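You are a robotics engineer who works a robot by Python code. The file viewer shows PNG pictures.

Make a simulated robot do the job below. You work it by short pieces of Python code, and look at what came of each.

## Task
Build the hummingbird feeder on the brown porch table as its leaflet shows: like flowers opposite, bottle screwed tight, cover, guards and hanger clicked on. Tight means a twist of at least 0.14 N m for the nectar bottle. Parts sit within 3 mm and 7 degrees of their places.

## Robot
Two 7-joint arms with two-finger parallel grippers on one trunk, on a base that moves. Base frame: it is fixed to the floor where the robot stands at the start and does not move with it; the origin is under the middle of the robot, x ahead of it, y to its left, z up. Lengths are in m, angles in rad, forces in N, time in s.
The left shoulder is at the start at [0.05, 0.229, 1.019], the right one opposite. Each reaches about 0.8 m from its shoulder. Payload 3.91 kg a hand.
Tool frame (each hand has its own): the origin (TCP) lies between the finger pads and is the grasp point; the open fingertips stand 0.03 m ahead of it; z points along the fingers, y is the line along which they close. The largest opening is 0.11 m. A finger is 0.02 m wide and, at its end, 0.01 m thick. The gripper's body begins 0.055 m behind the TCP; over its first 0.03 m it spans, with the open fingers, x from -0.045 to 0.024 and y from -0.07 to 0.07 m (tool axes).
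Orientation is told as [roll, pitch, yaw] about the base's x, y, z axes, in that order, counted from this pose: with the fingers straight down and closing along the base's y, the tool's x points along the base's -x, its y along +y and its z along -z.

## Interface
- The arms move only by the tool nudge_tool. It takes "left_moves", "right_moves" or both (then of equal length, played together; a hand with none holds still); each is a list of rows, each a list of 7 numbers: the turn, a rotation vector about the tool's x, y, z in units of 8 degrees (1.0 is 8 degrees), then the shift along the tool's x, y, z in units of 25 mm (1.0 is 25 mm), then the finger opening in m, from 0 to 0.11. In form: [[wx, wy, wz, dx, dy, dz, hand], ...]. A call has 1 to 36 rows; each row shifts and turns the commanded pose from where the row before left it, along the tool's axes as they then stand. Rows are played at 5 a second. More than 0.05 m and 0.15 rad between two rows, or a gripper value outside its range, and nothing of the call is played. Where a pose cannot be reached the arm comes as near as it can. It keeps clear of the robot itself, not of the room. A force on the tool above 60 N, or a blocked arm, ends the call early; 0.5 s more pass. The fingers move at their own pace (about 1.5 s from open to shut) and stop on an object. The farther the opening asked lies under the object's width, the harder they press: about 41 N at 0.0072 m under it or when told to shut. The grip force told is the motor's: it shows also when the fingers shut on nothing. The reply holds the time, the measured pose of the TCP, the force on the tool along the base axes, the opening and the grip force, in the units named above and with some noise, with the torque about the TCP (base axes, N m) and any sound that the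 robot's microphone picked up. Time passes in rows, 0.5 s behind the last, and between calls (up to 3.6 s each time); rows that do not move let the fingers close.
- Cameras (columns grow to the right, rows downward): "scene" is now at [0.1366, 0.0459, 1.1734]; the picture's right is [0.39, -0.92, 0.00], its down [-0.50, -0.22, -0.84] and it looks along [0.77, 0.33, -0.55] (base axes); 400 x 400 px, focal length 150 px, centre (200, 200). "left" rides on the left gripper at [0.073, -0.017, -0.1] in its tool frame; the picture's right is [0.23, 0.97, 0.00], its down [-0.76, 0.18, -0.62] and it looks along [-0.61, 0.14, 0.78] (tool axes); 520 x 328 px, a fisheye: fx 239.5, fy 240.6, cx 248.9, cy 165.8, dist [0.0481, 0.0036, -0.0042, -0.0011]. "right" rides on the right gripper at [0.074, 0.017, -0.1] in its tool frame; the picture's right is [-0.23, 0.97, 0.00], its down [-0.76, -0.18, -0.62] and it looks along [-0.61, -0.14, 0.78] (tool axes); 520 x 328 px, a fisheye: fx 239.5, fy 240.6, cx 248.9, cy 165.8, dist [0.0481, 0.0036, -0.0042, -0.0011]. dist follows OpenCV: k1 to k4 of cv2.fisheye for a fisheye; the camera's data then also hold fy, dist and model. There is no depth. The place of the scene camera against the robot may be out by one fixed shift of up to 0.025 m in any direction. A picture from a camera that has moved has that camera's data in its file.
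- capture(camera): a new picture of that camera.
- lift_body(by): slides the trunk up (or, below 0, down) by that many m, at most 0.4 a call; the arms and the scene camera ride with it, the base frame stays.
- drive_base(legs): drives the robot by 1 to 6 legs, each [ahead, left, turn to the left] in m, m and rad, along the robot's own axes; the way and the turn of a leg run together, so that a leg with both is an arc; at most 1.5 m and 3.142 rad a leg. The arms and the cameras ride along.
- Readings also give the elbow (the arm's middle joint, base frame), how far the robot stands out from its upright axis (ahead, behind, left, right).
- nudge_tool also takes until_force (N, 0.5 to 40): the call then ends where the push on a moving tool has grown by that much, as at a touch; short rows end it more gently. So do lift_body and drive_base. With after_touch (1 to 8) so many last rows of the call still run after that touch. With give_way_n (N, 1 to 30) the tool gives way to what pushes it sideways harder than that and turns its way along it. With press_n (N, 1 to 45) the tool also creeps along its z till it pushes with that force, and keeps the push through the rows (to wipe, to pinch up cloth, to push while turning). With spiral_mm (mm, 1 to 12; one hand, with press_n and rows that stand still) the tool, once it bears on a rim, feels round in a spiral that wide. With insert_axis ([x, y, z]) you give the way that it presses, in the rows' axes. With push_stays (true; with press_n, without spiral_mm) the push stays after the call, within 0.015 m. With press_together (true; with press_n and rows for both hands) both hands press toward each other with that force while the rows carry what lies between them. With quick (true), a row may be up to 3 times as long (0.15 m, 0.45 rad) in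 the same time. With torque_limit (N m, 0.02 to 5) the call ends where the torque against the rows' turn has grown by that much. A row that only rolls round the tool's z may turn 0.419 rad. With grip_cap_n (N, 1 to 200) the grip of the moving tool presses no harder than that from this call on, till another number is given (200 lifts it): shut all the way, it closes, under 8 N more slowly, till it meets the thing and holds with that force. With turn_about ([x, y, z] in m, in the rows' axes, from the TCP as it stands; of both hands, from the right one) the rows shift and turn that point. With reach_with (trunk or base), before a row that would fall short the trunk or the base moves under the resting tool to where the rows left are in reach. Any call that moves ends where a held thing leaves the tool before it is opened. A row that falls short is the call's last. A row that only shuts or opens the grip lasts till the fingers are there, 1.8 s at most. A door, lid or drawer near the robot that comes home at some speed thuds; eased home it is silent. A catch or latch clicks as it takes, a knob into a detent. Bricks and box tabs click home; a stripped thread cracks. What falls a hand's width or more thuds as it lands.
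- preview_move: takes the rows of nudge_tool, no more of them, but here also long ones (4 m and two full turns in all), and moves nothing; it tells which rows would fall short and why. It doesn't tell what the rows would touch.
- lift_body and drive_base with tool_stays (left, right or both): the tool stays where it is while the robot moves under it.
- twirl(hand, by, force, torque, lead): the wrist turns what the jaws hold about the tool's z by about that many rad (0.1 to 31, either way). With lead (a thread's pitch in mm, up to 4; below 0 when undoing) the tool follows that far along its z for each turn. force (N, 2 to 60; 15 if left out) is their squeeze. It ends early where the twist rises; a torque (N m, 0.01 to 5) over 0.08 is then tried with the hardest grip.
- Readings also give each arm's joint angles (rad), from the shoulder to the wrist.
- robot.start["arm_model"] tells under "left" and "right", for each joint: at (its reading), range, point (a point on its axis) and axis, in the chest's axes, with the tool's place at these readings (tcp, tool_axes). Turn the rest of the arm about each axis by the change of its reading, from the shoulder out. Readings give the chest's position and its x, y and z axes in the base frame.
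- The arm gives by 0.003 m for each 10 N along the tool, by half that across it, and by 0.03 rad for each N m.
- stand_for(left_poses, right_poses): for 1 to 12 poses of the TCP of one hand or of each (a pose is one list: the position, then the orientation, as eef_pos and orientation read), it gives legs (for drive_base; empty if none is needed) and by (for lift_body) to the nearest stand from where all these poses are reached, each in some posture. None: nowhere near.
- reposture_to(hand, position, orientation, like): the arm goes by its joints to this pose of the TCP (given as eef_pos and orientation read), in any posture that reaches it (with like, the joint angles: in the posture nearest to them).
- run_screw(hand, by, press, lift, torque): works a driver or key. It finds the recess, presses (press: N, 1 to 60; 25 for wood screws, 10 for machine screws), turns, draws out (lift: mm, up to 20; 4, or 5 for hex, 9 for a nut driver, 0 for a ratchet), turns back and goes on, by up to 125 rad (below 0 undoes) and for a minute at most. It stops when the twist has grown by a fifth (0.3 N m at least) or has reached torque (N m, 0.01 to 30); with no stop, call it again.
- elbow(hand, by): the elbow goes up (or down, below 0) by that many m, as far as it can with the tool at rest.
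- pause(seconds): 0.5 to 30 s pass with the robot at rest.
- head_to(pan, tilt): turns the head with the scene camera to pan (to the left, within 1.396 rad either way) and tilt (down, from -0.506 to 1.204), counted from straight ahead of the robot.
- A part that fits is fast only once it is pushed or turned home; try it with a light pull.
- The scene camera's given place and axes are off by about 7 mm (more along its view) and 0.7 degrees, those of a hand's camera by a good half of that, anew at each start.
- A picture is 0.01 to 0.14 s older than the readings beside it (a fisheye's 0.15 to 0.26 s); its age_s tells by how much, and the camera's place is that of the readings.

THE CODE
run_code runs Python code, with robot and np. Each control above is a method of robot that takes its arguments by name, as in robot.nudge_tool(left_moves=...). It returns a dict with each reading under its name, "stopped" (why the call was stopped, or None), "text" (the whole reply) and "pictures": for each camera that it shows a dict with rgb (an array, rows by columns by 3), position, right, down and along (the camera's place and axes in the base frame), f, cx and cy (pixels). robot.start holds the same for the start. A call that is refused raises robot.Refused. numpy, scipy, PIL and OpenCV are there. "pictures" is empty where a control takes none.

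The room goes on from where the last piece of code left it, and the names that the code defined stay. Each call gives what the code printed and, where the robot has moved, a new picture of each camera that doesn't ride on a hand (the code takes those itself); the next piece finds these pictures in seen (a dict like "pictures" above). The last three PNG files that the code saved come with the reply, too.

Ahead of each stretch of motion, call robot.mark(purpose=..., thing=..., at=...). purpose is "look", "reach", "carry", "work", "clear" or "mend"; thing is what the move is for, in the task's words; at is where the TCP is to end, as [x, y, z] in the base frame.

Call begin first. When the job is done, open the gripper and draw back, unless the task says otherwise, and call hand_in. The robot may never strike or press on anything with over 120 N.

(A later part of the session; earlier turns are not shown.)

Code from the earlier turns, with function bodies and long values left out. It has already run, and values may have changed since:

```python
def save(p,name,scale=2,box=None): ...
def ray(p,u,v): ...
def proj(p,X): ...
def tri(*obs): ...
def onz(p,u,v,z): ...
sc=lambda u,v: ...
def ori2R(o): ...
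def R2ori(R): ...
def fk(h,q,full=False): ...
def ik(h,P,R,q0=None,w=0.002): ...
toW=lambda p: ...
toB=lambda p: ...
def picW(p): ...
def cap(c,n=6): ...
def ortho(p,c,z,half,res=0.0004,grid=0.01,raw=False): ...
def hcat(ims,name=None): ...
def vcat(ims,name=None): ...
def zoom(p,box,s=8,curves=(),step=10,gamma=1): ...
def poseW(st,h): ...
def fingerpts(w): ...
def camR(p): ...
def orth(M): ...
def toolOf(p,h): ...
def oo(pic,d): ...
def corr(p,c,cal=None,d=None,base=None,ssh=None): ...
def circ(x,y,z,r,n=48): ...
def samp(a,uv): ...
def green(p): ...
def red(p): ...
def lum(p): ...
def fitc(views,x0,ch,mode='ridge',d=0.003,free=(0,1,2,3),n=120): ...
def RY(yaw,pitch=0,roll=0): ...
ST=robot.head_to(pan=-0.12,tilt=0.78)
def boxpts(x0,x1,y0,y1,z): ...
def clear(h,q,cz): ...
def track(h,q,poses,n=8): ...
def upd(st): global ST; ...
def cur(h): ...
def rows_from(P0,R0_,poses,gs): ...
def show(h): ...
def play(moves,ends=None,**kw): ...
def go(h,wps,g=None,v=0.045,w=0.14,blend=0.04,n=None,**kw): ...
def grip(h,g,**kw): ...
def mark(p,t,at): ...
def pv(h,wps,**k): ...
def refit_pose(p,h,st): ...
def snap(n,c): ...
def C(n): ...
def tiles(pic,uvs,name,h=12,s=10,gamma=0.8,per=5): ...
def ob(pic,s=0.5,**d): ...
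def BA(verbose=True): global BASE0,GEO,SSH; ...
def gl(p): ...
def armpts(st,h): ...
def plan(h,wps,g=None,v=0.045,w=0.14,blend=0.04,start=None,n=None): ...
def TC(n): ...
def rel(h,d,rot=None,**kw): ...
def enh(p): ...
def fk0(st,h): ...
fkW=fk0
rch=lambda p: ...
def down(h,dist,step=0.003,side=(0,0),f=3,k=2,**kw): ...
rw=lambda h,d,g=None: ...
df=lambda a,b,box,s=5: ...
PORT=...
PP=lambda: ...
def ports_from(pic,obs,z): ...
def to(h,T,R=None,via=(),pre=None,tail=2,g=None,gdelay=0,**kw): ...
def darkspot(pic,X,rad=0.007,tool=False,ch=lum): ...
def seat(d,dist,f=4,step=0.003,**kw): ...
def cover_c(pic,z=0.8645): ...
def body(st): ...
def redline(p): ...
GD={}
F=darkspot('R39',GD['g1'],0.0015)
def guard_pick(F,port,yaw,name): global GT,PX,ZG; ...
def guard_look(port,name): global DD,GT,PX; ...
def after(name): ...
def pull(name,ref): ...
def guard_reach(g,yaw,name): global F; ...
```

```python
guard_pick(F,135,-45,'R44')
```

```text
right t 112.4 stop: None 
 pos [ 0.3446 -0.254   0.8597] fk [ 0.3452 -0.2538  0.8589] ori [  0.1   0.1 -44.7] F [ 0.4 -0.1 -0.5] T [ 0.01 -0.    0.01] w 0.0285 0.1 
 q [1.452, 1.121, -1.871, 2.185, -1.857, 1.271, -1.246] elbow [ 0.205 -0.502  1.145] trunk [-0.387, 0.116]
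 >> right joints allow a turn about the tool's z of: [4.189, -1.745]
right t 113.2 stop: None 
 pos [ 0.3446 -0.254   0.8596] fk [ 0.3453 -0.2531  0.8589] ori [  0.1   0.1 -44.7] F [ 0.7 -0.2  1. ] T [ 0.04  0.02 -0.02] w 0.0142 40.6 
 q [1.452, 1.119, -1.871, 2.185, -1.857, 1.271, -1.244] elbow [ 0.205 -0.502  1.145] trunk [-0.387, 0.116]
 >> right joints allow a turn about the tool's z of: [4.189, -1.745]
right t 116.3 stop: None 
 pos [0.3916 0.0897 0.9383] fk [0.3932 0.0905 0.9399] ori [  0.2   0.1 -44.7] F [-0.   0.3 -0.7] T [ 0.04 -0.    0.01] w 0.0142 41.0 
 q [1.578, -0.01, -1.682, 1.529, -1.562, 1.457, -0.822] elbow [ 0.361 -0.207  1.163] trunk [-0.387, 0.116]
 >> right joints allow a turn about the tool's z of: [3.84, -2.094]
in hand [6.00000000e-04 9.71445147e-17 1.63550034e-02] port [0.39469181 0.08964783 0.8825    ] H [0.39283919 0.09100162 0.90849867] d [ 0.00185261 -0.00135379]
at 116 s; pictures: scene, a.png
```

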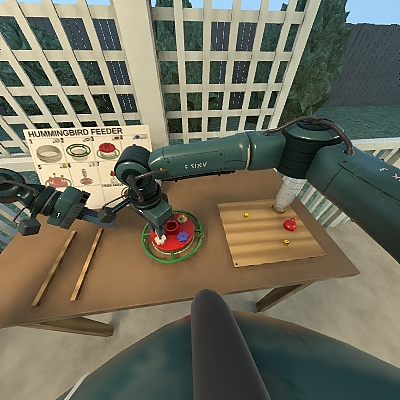

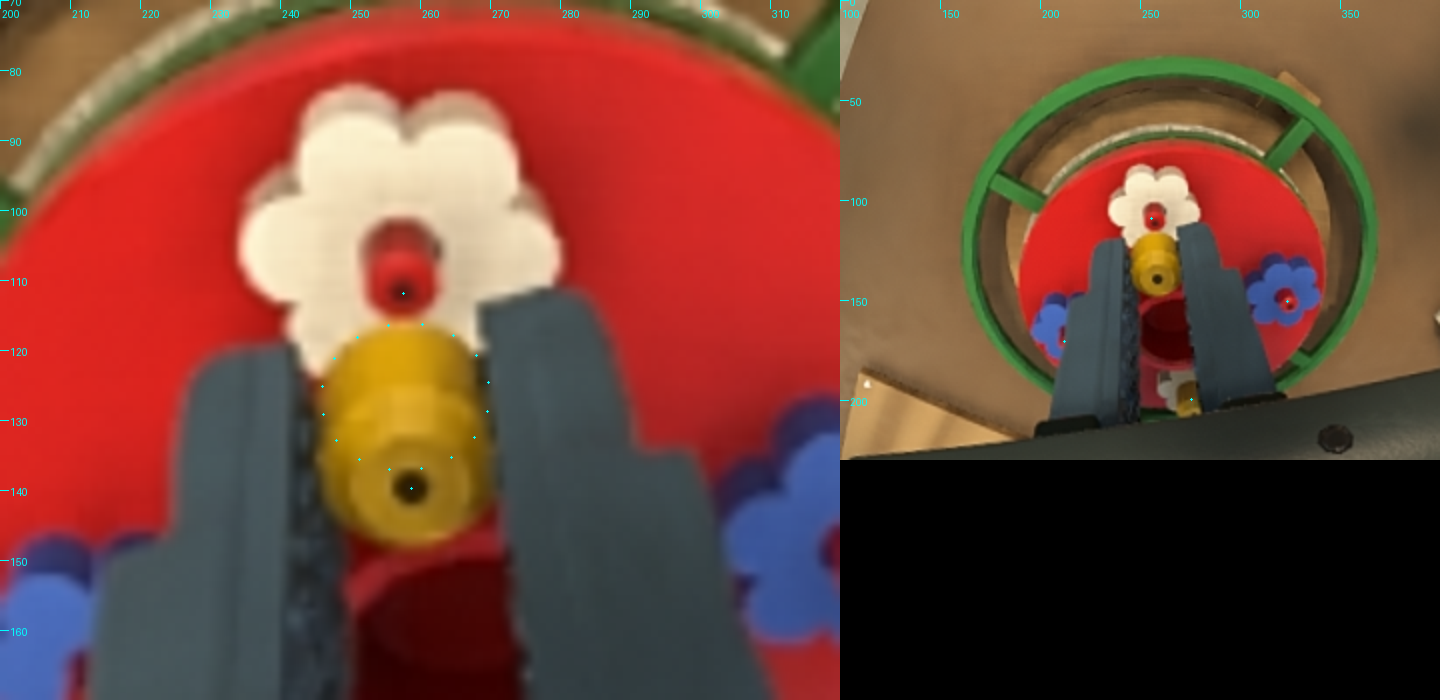

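```python
seat(DD*0.75,0.042,f=6);after('R45')
if 'snap' in ST['text']:pull('R46','R45')
```

```text
right t 119.5 stop: stopped in row 14 (right hand): the force on the tool changed by as much as was asked; the commanded pose now lies on the row's line, as far along as the tool got 
 pos [0.3922 0.0907 0.9087] fk [0.3929 0.0906 0.9086] ori [  0.2   0.2 -44.7] F [0.2 1.5 0.9] T [0.03 0.01 0.01] w 0.0142 40.8 
 q [1.527, -0.016, -1.726, 1.513, -1.607, 1.41, -0.827] elbow [ 0.359 -0.205  1.145] trunk [-0.382, 0.121]
 >> right joints allow a turn about the tool's z of: [3.84, -2.094]
 >> heard: snap
 >> stopped in row 14 (right hand): the force on the tool changed by as much as was asked; the commanded pose now lies on the row's line, as far along as the tool got
bottom [0.39247472 0.09110798 0.87722844] in hand [6.00000000e-04 1.94289029e-16 1.63550034e-02]
right t 120.4 stop: None 
 pos [0.3935 0.0895 0.9103] fk [0.3936 0.0891 0.9102] ori [  0.1   0.2 -44.8] F [ 0.1  0.1 -1.2] T [ 0.04  0.04 -0.03] w 0.0142 41.0 
 q [1.529, -0.012, -1.723, 1.515, -1.604, 1.414, -0.829] elbow [ 0.361 -0.21   1.141] trunk [-0.382, 0.121]
 >> right joints allow a turn about the tool's z of: [3.84, -2.094]
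bottom [0.39314219 0.08966169 0.87884084] in hand [6.00000000e-04 1.94289029e-16 1.63550034e-02]
at 120 s; pictures: scene, a.png, b.png
```

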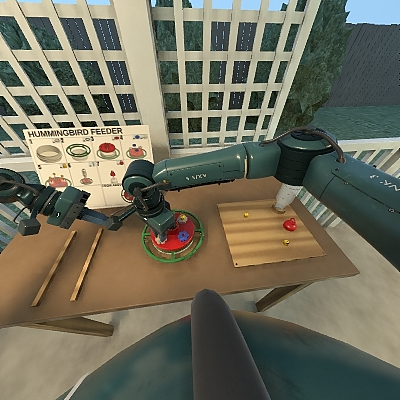

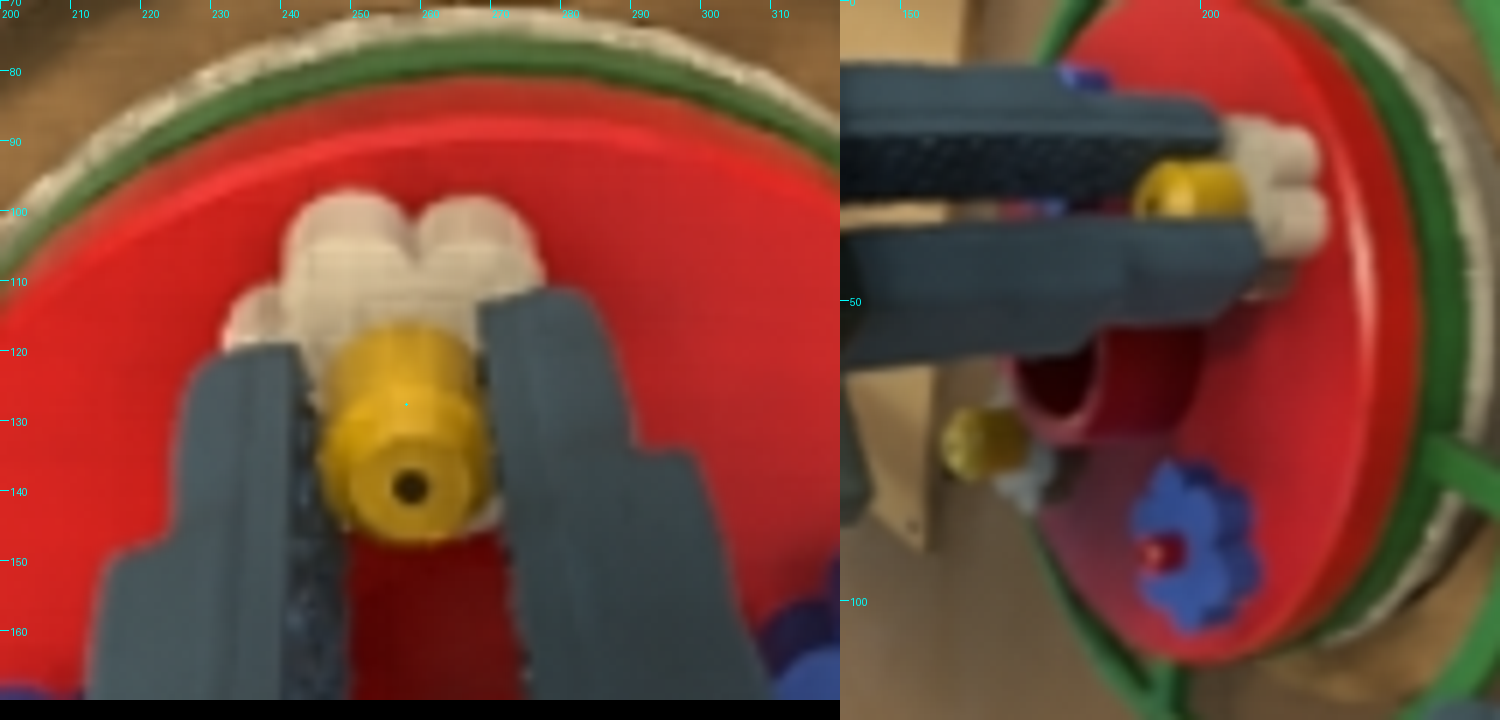

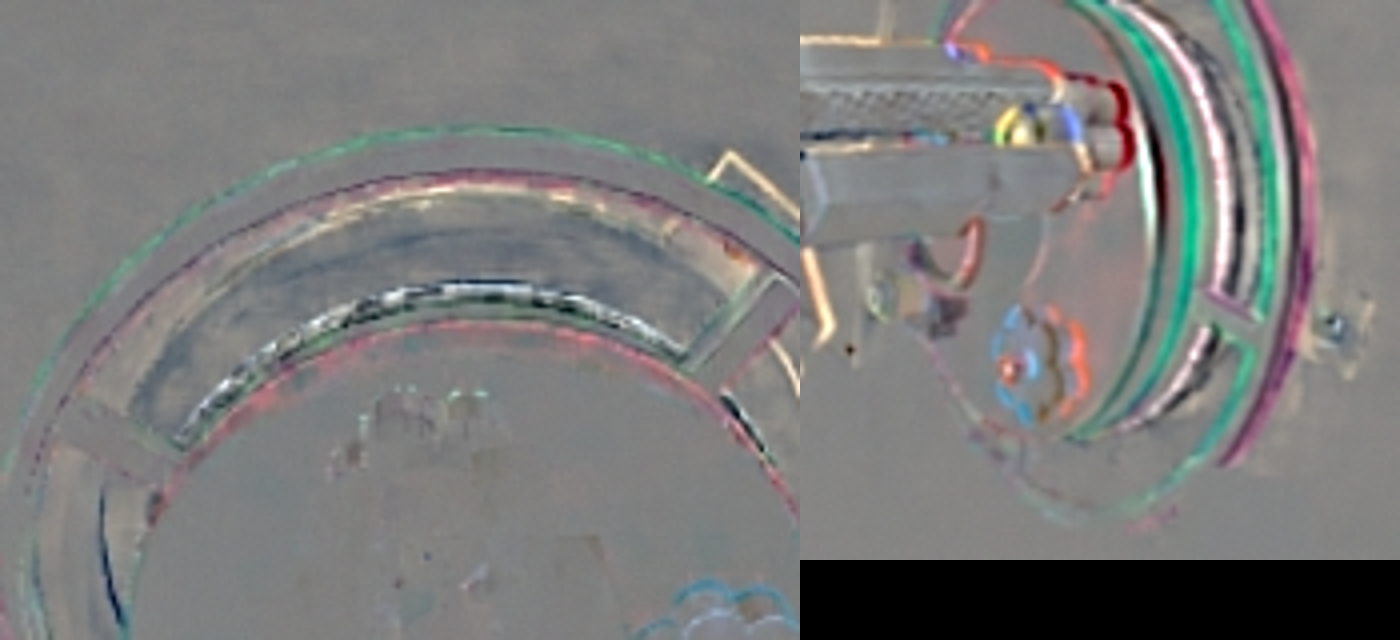

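```python
guard_reach('g3',-110,'R47')
assert np.linalg.norm(F-GD['g3'])<0.003
guard_pick(F,225,-120,'R48')
```

```text
right t 124.7 stop: None 
 pos [ 0.3497 -0.309   0.8874] fk [ 0.3493 -0.3093  0.8883] ori [ 1.000e-01 -1.000e-01 -1.101e+02] F [ 1.  -0.3 -0.4] T [0.01 0.01 0.  ] w 0.0282 0.0 
 q [1.496, 1.302, -1.799, 2.173, -1.763, 1.335, -0.325] elbow [ 0.153 -0.526  1.154] trunk [-0.382, 0.121]
 >> right joints allow a turn about the tool's z of: [3.316, -2.618]
[ 0.3496 -0.3119  0.8422]
right t 125.9 stop: None 
 pos [ 0.3477 -0.3144  0.8607] fk [ 0.3472 -0.3137  0.8609] ori [ 1.000e-01 -1.000e-01 -1.101e+02] F [-0.   0.7 -0.2] T [-0.01  0.   -0.02] w 0.0282 0.1 
 q [1.435, 1.292, -1.827, 2.142, -1.82, 1.271, -0.328] elbow [ 0.157 -0.524  1.146] trunk [-0.382, 0.121]
 >> right joints allow a turn about the tool's z of: [3.316, -2.618]
right t 126.7 stop: None 
 pos [ 0.3475 -0.3143  0.8622] fk [ 0.3473 -0.3137  0.8616] ori [ 1.000e-01 -1.000e-01 -1.101e+02] F [-0.4 -0.6 -0.8] T [ 0.04 -0.01  0.  ] w 0.0144 41.0 
 q [1.436, 1.293, -1.826, 2.143, -1.819, 1.272, -0.328] elbow [ 0.153 -0.525  1.147] trunk [-0.382, 0.121]
 >> right joints allow a turn about the tool's z of: [3.316, -2.618]
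right t 129.8 stop: None 
 pos [0.3944 0.024  0.9359] fk [0.3955 0.0227 0.936 ] ori [-1.000e-01  1.000e-01 -1.199e+02] F [-0.1  0.2  0.1] T [-0.01  0.    0.03] w 0.0144 40.6 
 q [1.583, 0.201, -1.688, 1.721, -1.576, 1.454, 0.471] elbow [ 0.361 -0.269  1.163] trunk [-0.382, 0.121]
 >> right joints allow a turn about the tool's z of: [2.443, -3.316]
in hand [2.20000000e-03 9.71445147e-17 1.90645983e-02] port [0.39708382 0.02436939 0.8825    ] H [0.39656462 0.02465751 0.90194769] d [ 0.00051919 -0.00028812]
at 130 s; pictures: scene, b.png, a.png
```

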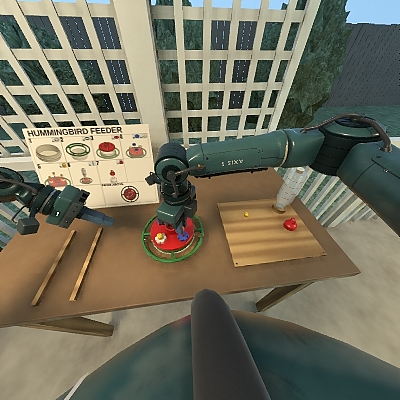

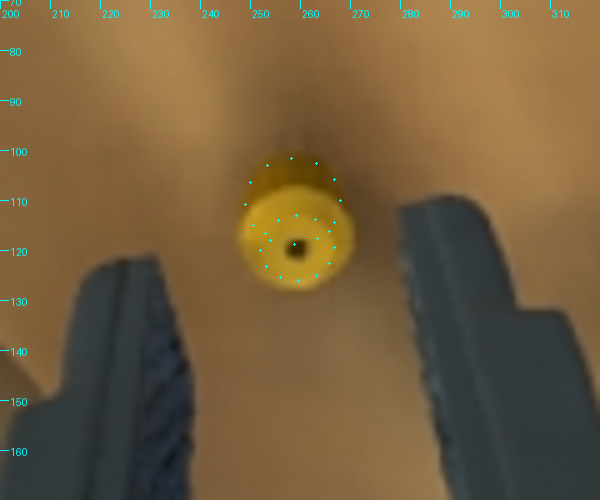

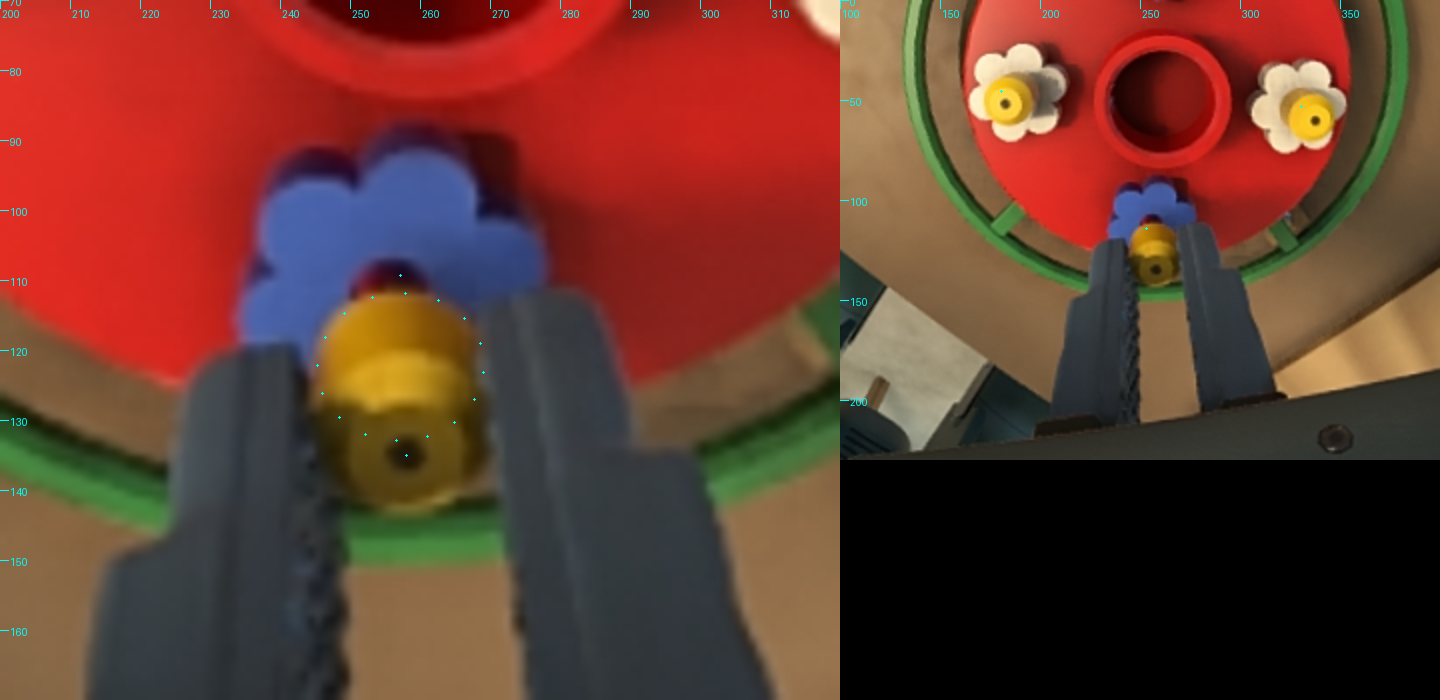

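```python
o={a:tuple(proj(C('R48'),darkspot('R48',np.r_[PORT[a][:2],0.889],0.0015))) for a in(135,315)};print(o)
pp=ports_from('R48',o,0.889);P,R=fkW(ST,'right');H=P+R@[GT[0],GT[1],GT[2]+0.015];DD=(pp[225]-H)[:2];print(pp[225],DD)
zoom(C('R48'),(220,80,295,145),10,[circ(*pp[225][:2],0.874,0.0045,16),circ(*pp[225][:2],0.874,0.017,32)],step=10).save('c.png')
```

```text
{135: (np.float64(182.69245883418284), np.float64(52.09512634289662)), 315: (np.float64(337.79805203151363), np.float64(60.28947691764277))}
z 0.889 centre [0.4261 0.0531] r 0.0479 yaw -0.1
[0.39218382 0.01926939 0.889     ] [-0.00438081 -0.00538812]
at 130 s; pictures: c.png
```

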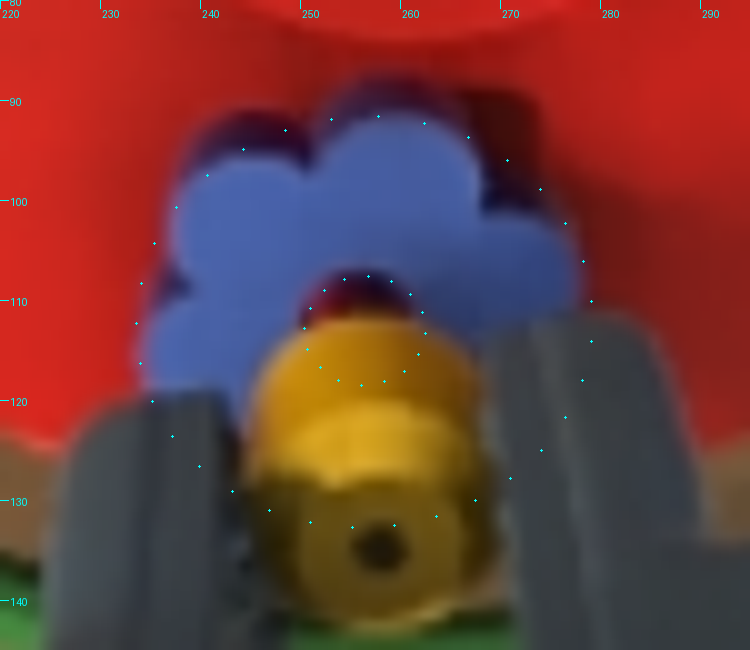

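```python
for a in pp:PORT[a]=np.r_[pp[a][:2],0.8825]
seat(DD*0.93,0.036,f=6);after('R49')
if 'snap' in ST['text']:pull('R50','R49')
```

```text
right t 132.8 stop: stopped in row 12 (right hand): the force on the tool changed by as much as was asked; the commanded pose now lies on the row's line, as far along as the tool got 
 pos [0.3908 0.0193 0.9092] fk [0.3913 0.0183 0.9103] ori [-1.000e-01  2.000e-01 -1.199e+02] F [-0.6  2.2  0.4] T [ 0.08 -0.02  0.01] w 0.0144 41.7 
 q [1.541, 0.213, -1.724, 1.738, -1.628, 1.414, 0.483] elbow [ 0.359 -0.279  1.148] trunk [-0.379, 0.124]
 >> right joints allow a turn about the tool's z of: [2.443, -3.491]
 >> heard: snap
 >> stopped in row 12 (right hand): the force on the tool changed by as much as was asked; the commanded pose now lies on the row's line, as far along as the tool got
bottom [0.39246205 0.02035938 0.87626297] in hand [2.40000000e-03 1.94289029e-16 1.90645983e-02]
right t 133.7 stop: None 
 pos [0.3907 0.0186 0.911 ] fk [0.391  0.0172 0.9113] ori [-1.0e-01  3.0e-01 -1.2e+02] F [ 0.9  1.9 -3.4] T [ 0.09 -0.04  0.  ] w 0.0144 40.8 
 q [1.543, 0.218, -1.723, 1.745, -1.628, 1.414, 0.485] elbow [ 0.359 -0.278  1.147] trunk [-0.379, 0.124]
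 >> right joints allow a turn about the tool's z of: [2.443, -3.491]
bottom [0.39221973 0.01931464 0.87723261] in hand [2.40000000e-03 1.94289029e-16 1.90645983e-02]
at 134 s; pictures: scene, a.png, b.png
```

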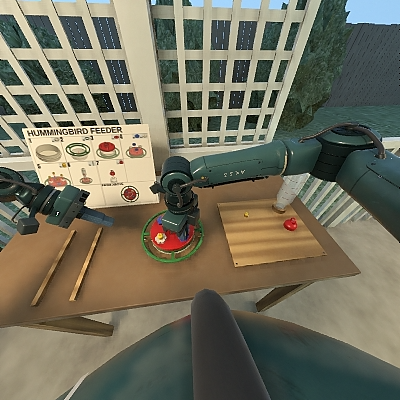

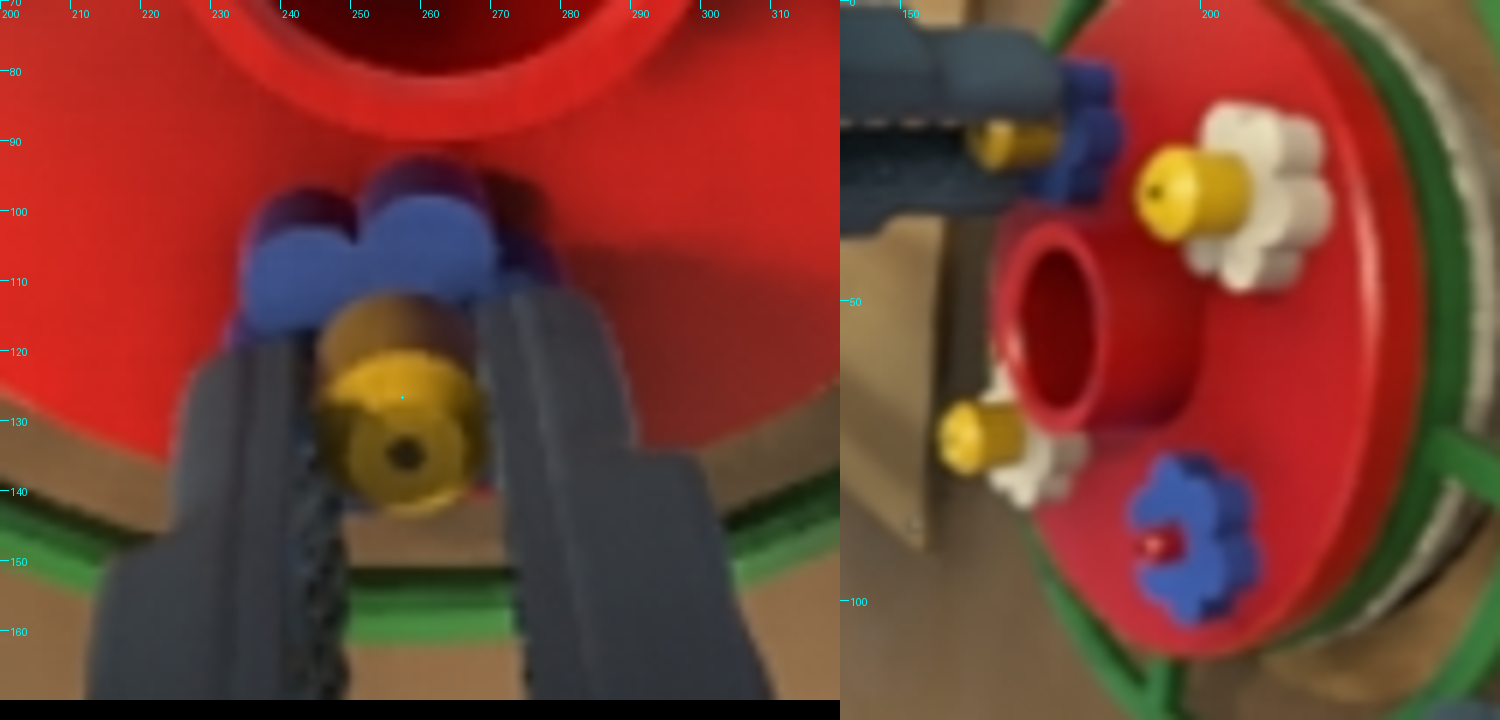

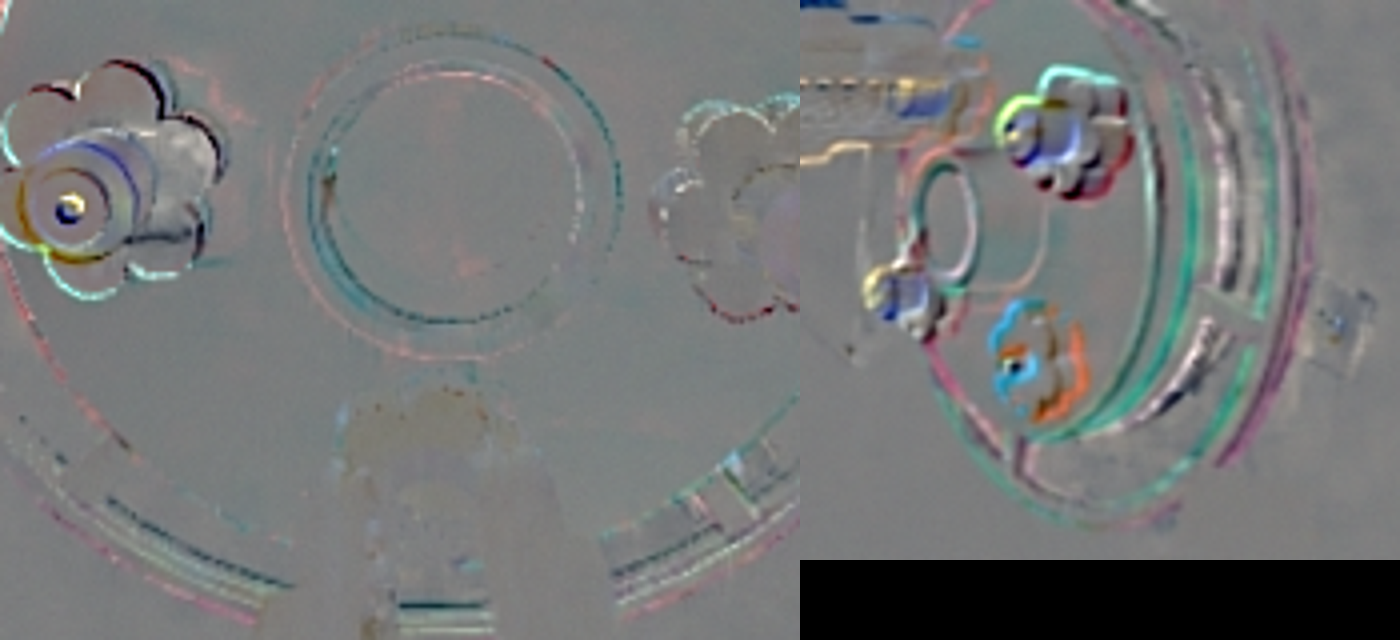

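```python
guard_reach('g4',-120,'R51')
assert np.linalg.norm(F-GD['g4'])<0.003
guard_pick(F,45,-120,'R52')
```

```text
right t 137.6 stop: None 
 pos [ 0.4757 -0.2192  0.8893] fk [ 0.4757 -0.2206  0.8904] ori [   0.2   -0.3 -120. ] F [-0.3 -0.1 -0.1] T [-0.01 -0.02 -0.01] w 0.0284 0.0 
 q [1.522, 0.799, -1.752, 1.709, -1.641, 1.367, -0.129] elbow [ 0.281 -0.44   1.145] trunk [-0.379, 0.124]
 >> right joints allow a turn about the tool's z of: [3.142, -2.793]
[ 0.4776 -0.2218  0.8422]
right t 138.9 stop: None 
 pos [ 0.4784 -0.2206  0.8605] fk [ 0.4769 -0.2205  0.8606] ori [   0.2   -0.3 -120. ] F [0.6 0.8 0.6] T [ 0.01 -0.02  0.01] w 0.0284 0.1 
 q [1.454, 0.777, -1.778, 1.662, -1.688, 1.295, -0.138] elbow [ 0.287 -0.435  1.135] trunk [-0.387, 0.116]
 >> right joints allow a turn about the tool's z of: [3.142, -2.793]
right t 139.7 stop: None 
 pos [ 0.4784 -0.2207  0.8604] fk [ 0.4769 -0.2205  0.8606] ori [   0.2   -0.3 -120. ] F [-0.5  1.  -0.4] T [-0.02 -0.01  0.02] w 0.0144 40.8 
 q [1.454, 0.777, -1.778, 1.662, -1.688, 1.295, -0.138] elbow [ 0.287 -0.435  1.135] trunk [-0.387, 0.116]
 >> right joints allow a turn about the tool's z of: [3.142, -2.793]
right t 142.6 stop: None 
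 pos [0.4596 0.0857 0.9345] fk [0.4606 0.0863 0.9362] ori [ 1.0e-01 -2.0e-01 -1.2e+02] F [ 0.1 -0.3  1. ] T [-0.   -0.05  0.01] w 0.0144 41.0 
 q [1.545, -0.052, -1.674, 1.244, -1.564, 1.468, 0.25] elbow [ 0.359 -0.194  1.157] trunk [-0.387, 0.116]
 >> right joints allow a turn about the tool's z of: [2.793, -3.142]
in hand [ 9.71445147e-17 -2.00000000e-04  1.81370815e-02] port [0.45927025 0.08893984 0.8825    ] H [0.4604868  0.08633368 0.90304733] d [-0.00121655  0.00260616]
at 143 s; pictures: scene, b.png, a.png
```

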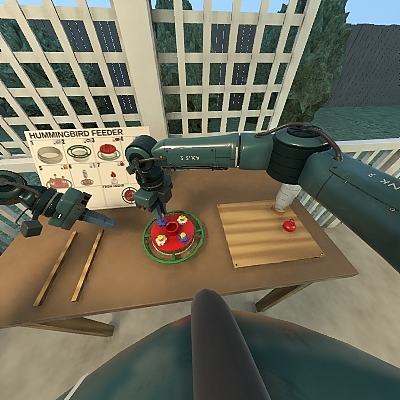

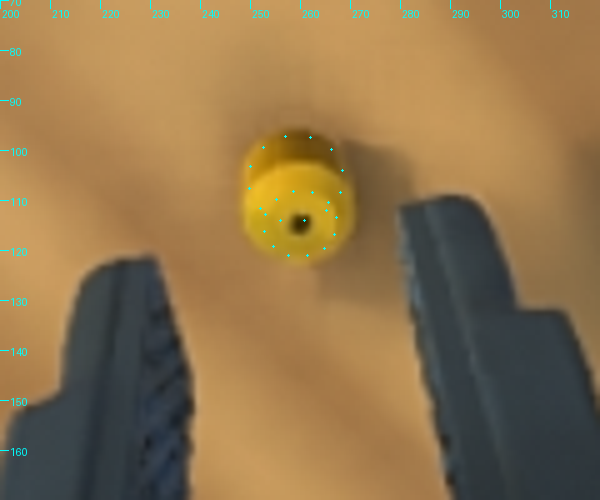

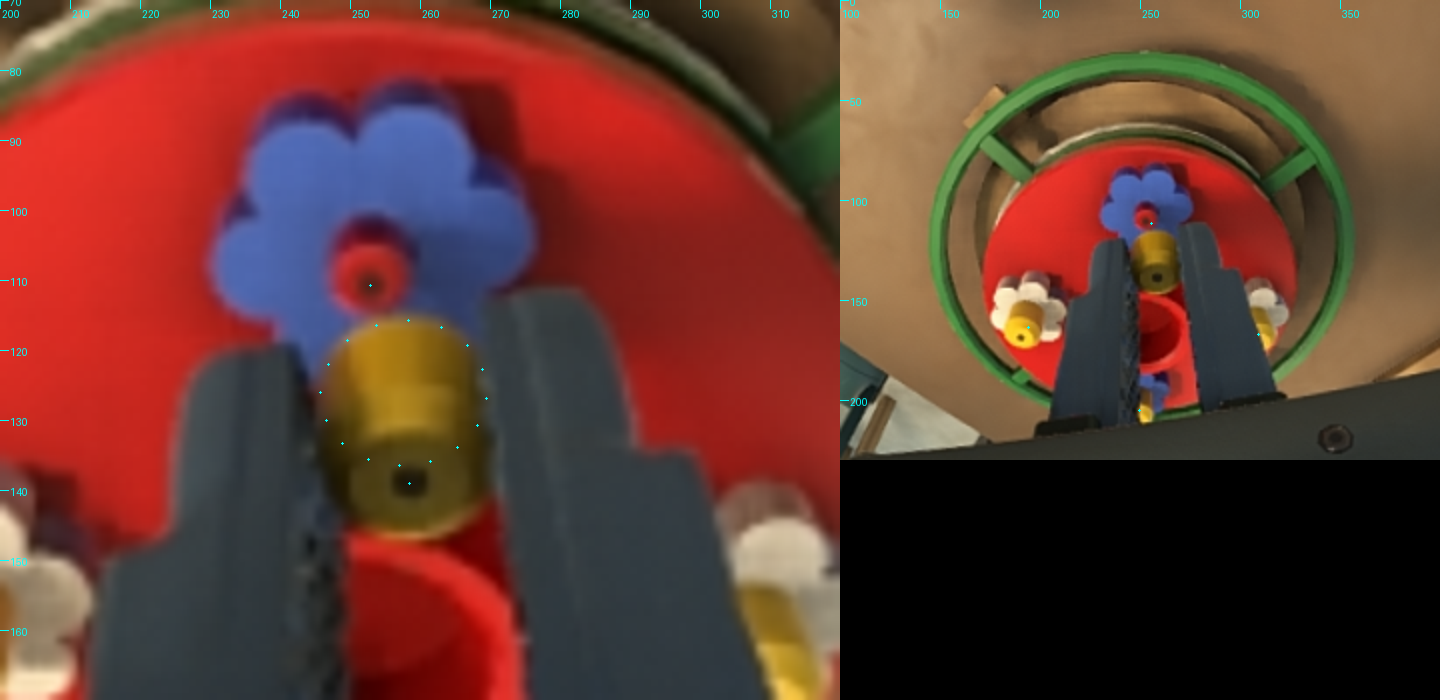

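```python
seat(DD*0.95,0.036,f=6);after('R53')
if 'snap' in ST['text']:pull('R54','R53')
```

```text
right t 145.7 stop: stopped in row 13 (right hand): the force on the tool changed by as much as was asked; the commanded pose now lies on the row's line, as far along as the tool got 
 pos [0.4598 0.089  0.908 ] fk [0.4588 0.0887 0.9085] ori [ 1.0e-01 -2.0e-01 -1.2e+02] F [-0.7 -0.3  0.8] T [ 0.04  0.02 -0.03] w 0.0144 41.1 
 q [1.499, -0.066, -1.705, 1.222, -1.593, 1.428, 0.246] elbow [ 0.359 -0.191  1.145] trunk [-0.387, 0.116]
 >> right joints allow a turn about the tool's z of: [2.793, -3.142]
 >> heard: snap
 >> stopped in row 13 (right hand): the force on the tool changed by as much as was asked; the commanded pose now lies on the row's line, as far along as the tool got
bottom [0.45857673 0.08869725 0.87539615] in hand [ 1.94289029e-16 -2.00000000e-04  1.81370815e-02]
right t 146.5 stop: None 
 pos [0.4591 0.0895 0.9115] fk [0.4582 0.0898 0.911 ] ori [ 1.0e-01 -1.0e-01 -1.2e+02] F [ 0.3 -1.  -1. ] T [ 0.07 -0.06  0.01] w 0.0144 41.1 
 q [1.503, -0.065, -1.702, 1.229, -1.593, 1.428, 0.25] elbow [ 0.36  -0.19   1.146] trunk [-0.387, 0.116]
 >> right joints allow a turn about the tool's z of: [2.793, -3.142]
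bottom [0.45807467 0.08990275 0.87785862] in hand [ 1.94289029e-16 -2.00000000e-04  1.81370815e-02]
at 147 s; pictures: scene, a.png, b.png
```

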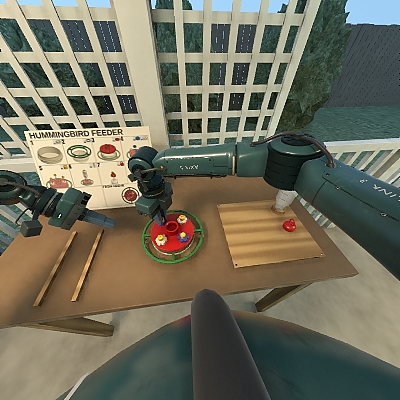

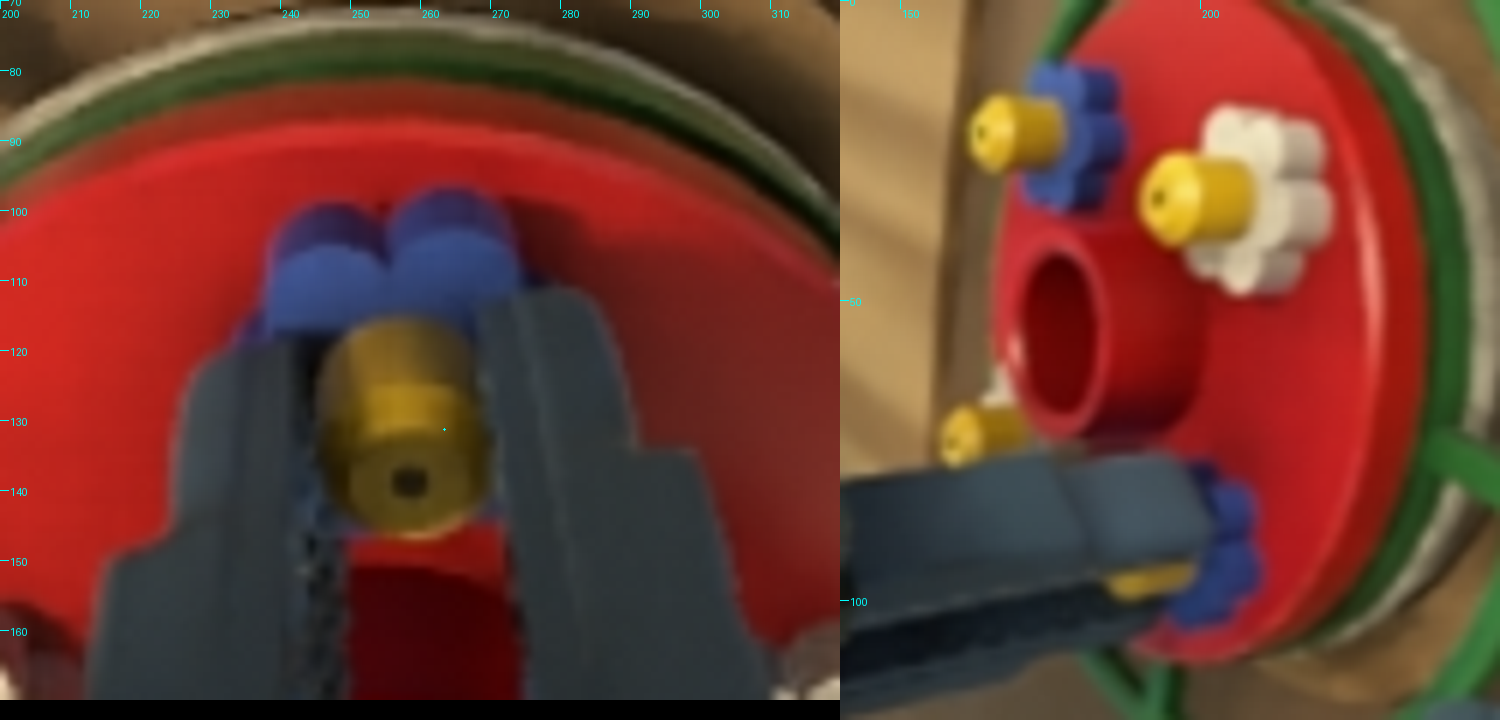

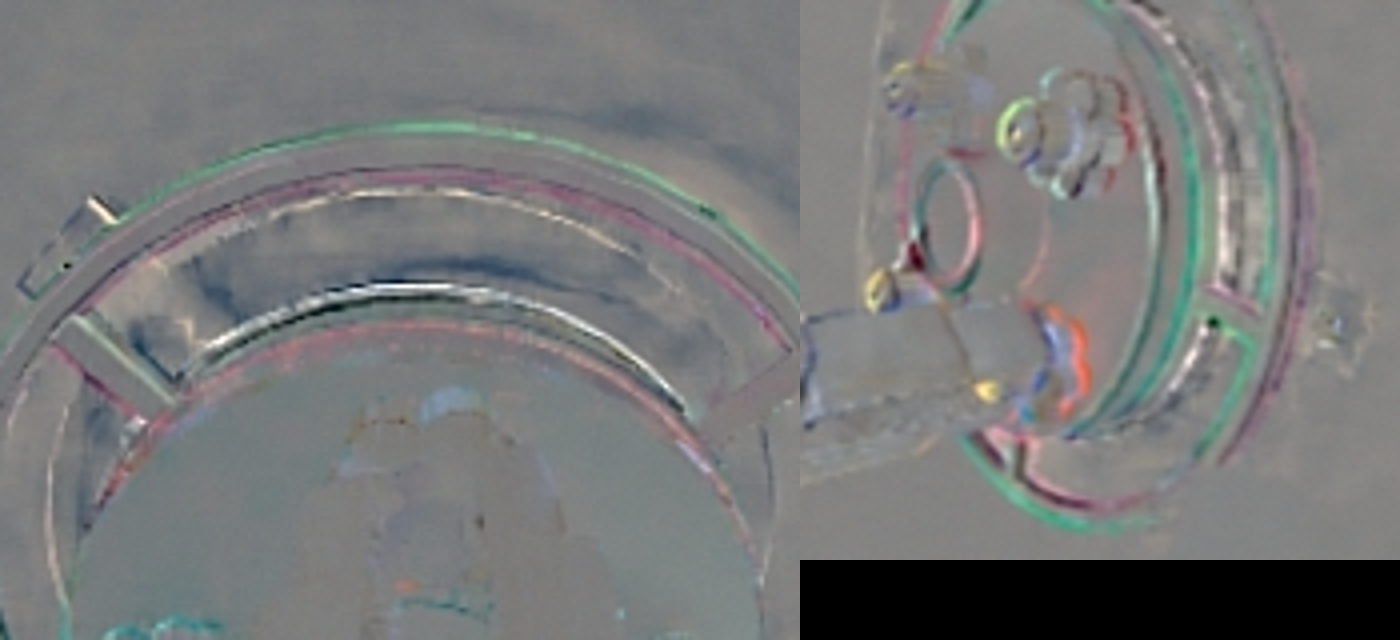

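```python
oc=toW(ST['chest position']);q0=np.array(ST['right_joint angles'])
q,e=track('right',q0,[(np.array([0.496,-0.362,1.06])-oc,RY(-10))],12);print(q.round(2),e)
q,e=track('right',q,[(np.array([0.496,-0.362,0.985])-oc,RY(-10))]);print(q.round(2),e)
q,e=track('right',q,[(np.array([0.426,0.055,1.06])-oc,RY(45))],12);print(q.round(2),e)
P,R=fkW(ST,'right');P1=P-[0,0,0.003];T=np.array([0.496,-0.362,1.058])
mark('reach','nectar bottle',[0.496,-0.362,0.985])
r,e=plan('right',[(P1+[0,0,0.05],R),([0.485,-0.23,1.075],RY(-40)),(T,RY(-10))],g=0.085,blend=0.04,start=(P1,R))
rows=[rw('right',[0,0,-0.0015])]*2+[rw('right',[0,0,0],0.024)]+[x[:6]+[0.024] for x in r[:3]]+r[3:]+[[0,0,0,0,0,0,0.085]]*2
print(robot.preview_move(right_moves=rows)['text'])
play({'right':rows})
snap('R55','right');snap('L55','left');snap('S55','scene')
cs=[circ(0.496,-0.362,z,0.030) for z in (0.90,0.99)]+[circ(0.496,-0.362,1.015,0.01,16)]
zoom(C('R55'),(100,0,400,230),4,cs).save('a.png')
zoom(C('L55'),(130,0,300,140),7,[PP()]).save('b.png')
```

```text
[ 1.76  1.03 -1.58  1.52 -1.48  1.73 -2.47] 8.173105827864822e-06
[ 1.63  1.05 -1.63  1.55 -1.54  1.56 -2.46] 5.806735969533929e-07
[ 1.74  0.08 -1.52  1.48 -1.4   1.65 -2.52] 4.933019855808517e-06
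every row is in reach
right t 151.6 stop: None 
 pos [ 0.4958 -0.3651  1.059 ] fk [ 0.4956 -0.3646  1.0589] ori [ -0.    0.4 -10.3] F [-0.3 -0.2 -0.5] T [-0.04 -0.01  0.  ] w 0.0851 0.2 
 q [1.703, 1.025, -1.499, 1.506, -1.508, 1.765, -2.475] elbow [ 0.228 -0.486  1.189] trunk [-0.387, 0.116]
 >> right joints allow a turn about the tool's z of: [5.411, -0.524]
at 152 s; pictures: scene, a.png, b.png
```

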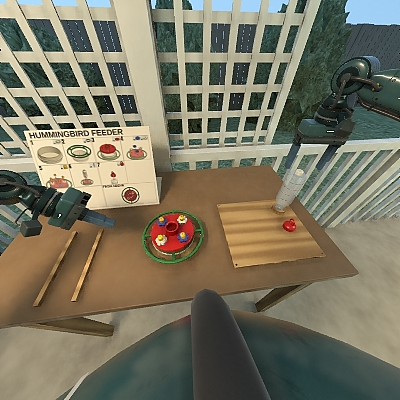

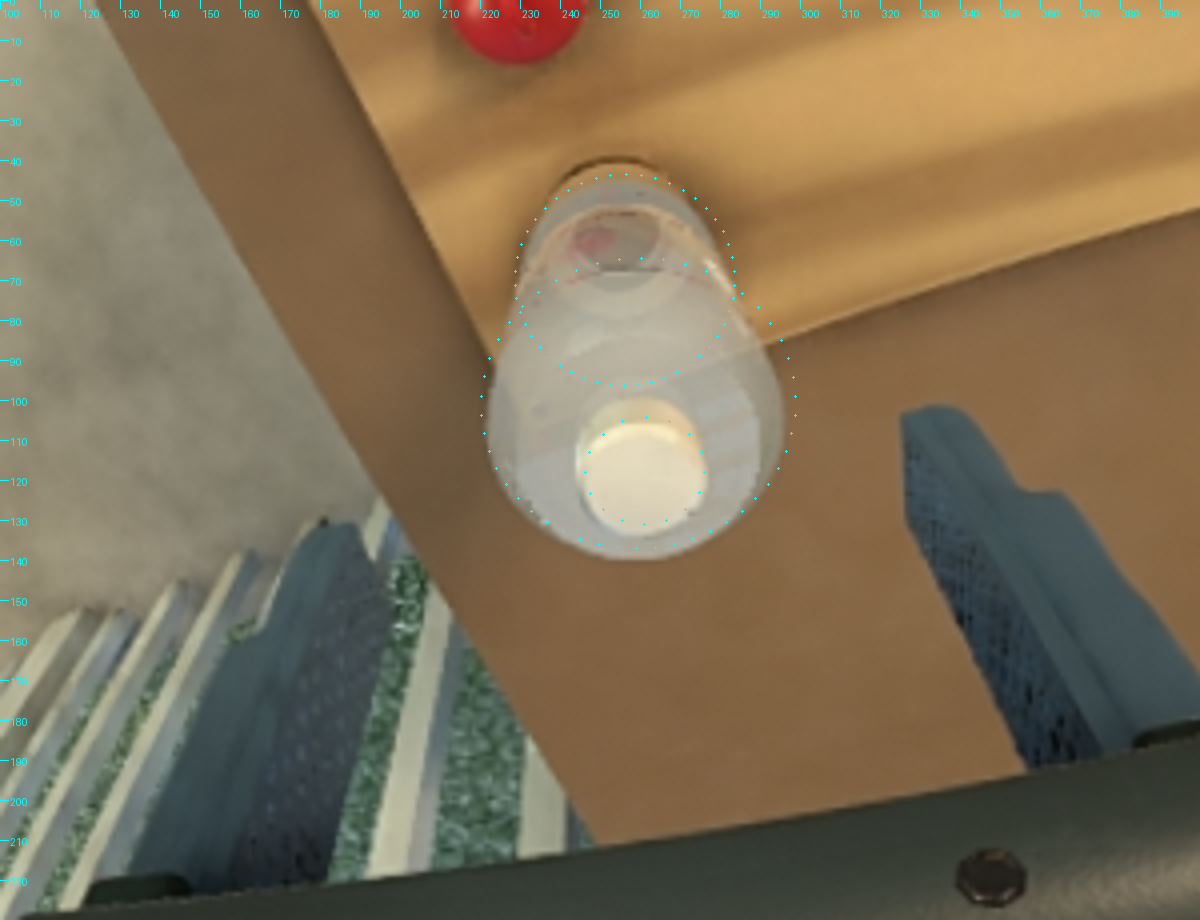

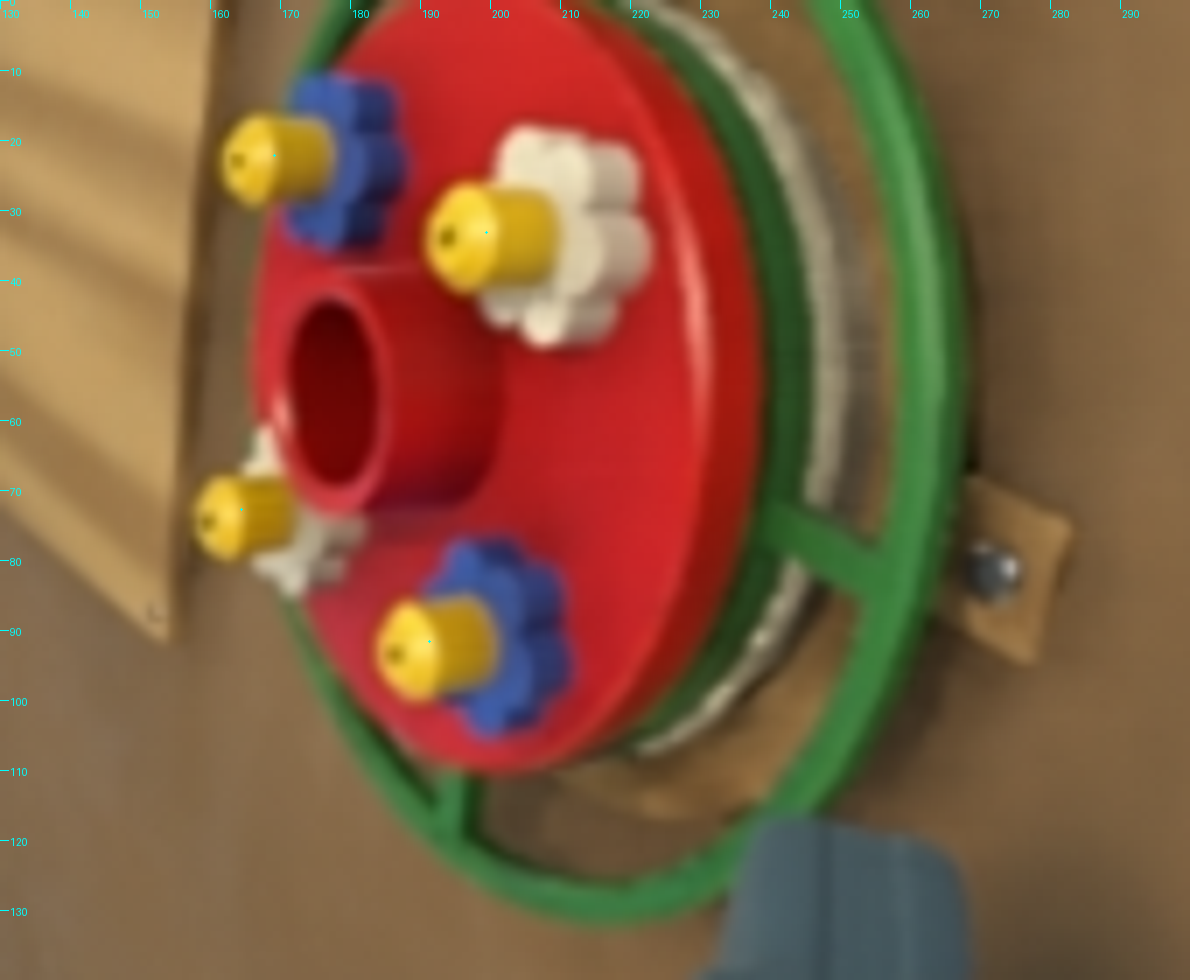

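```python
print(tri((C('R55'),260.5,119.6),(C('R1'),52.3,165.7),(C('S2'),328,120.6)))
o={135:(193.9,33.7),225:(163.9,22.8),315:(159.5,74.3),45:(186.5,93.3)};pp=ports_from('L55',o,0.889);ports_from('L55',o,0.890)
TR=np.array([0.4965,-0.3618,0.985]);TL=np.array([0.4265,0.119,0.903])
mark('reach','nectar bottle',TR)
rl,_=plan('left',[(TL,RY(0,0,-45))],start=fkW(ST,'left'),v=0.03)
rr,_=plan('right',[(TR,RY(-10))],start=fkW(ST,'right'),v=0.03,g=0.075,n=len(rl))
play({'left':rl+[[0]*7],'right':rr+[[0]*6+[0.075]]})
snap('R56','right');snap('L56','left')
cs=[circ(0.4965,-0.362,z,0.030) for z in (0.90,0.99)]+[circ(0.4965,-0.362,1.016,0.01,16)]
zoom(C('R56'),(100,0,400,230),4,cs).save('a.png')
zoom(C('L56'),(50,0,350,230),4,[circ(0.4262,0.055,0.8865,0.0205)]).save('b.png')
```

```text
(array([ 0.4961, -0.3624,  1.0154]), [0.0006, 0.001, 0.0006])
z 0.889 centre [0.4273 0.0521] r 0.0487 yaw 0.1
z 0.89 centre [0.4268 0.0538] r 0.0483 yaw 0.1
left t 153.5 stop: None 
 pos [0.4263 0.1186 0.9016] fk [0.427  0.1187 0.902 ] ori [-44.7  -0.2   0.2] F [ 0.6 -0.5 -1. ] T [-0.    0.02  0.02] w 0.0 31.3 
 q [0.819, 0.906, -1.033, 1.862, -1.438, 1.054, -2.459] elbow [0.209 0.46  1.036] trunk [-0.387, 0.116]
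 >> left joints allow a turn about the tool's z of: [0.524, -5.585]
 >> right joints allow a turn about the tool's z of: [5.411, -0.524]
right t 153.5 stop: None 
 pos [ 0.498  -0.3599  0.9833] fk [ 0.4984 -0.3592  0.9845] ori [ -0.1  -0.1 -10.2] F [-0.1 -0.2  0.4] T [ 0.01 -0.    0.  ] w 0.0751 0.0 
 q [1.562, 1.038, -1.534, 1.546, -1.576, 1.597, -2.457] elbow [ 0.226 -0.489  1.164] trunk [-0.387, 0.116]
 >> left joints allow a turn about the tool's z of: [0.524, -5.585]
 >> right joints allow a turn about the tool's z of: [5.411, -0.524]
at 154 s; pictures: scene, a.png, b.png
```

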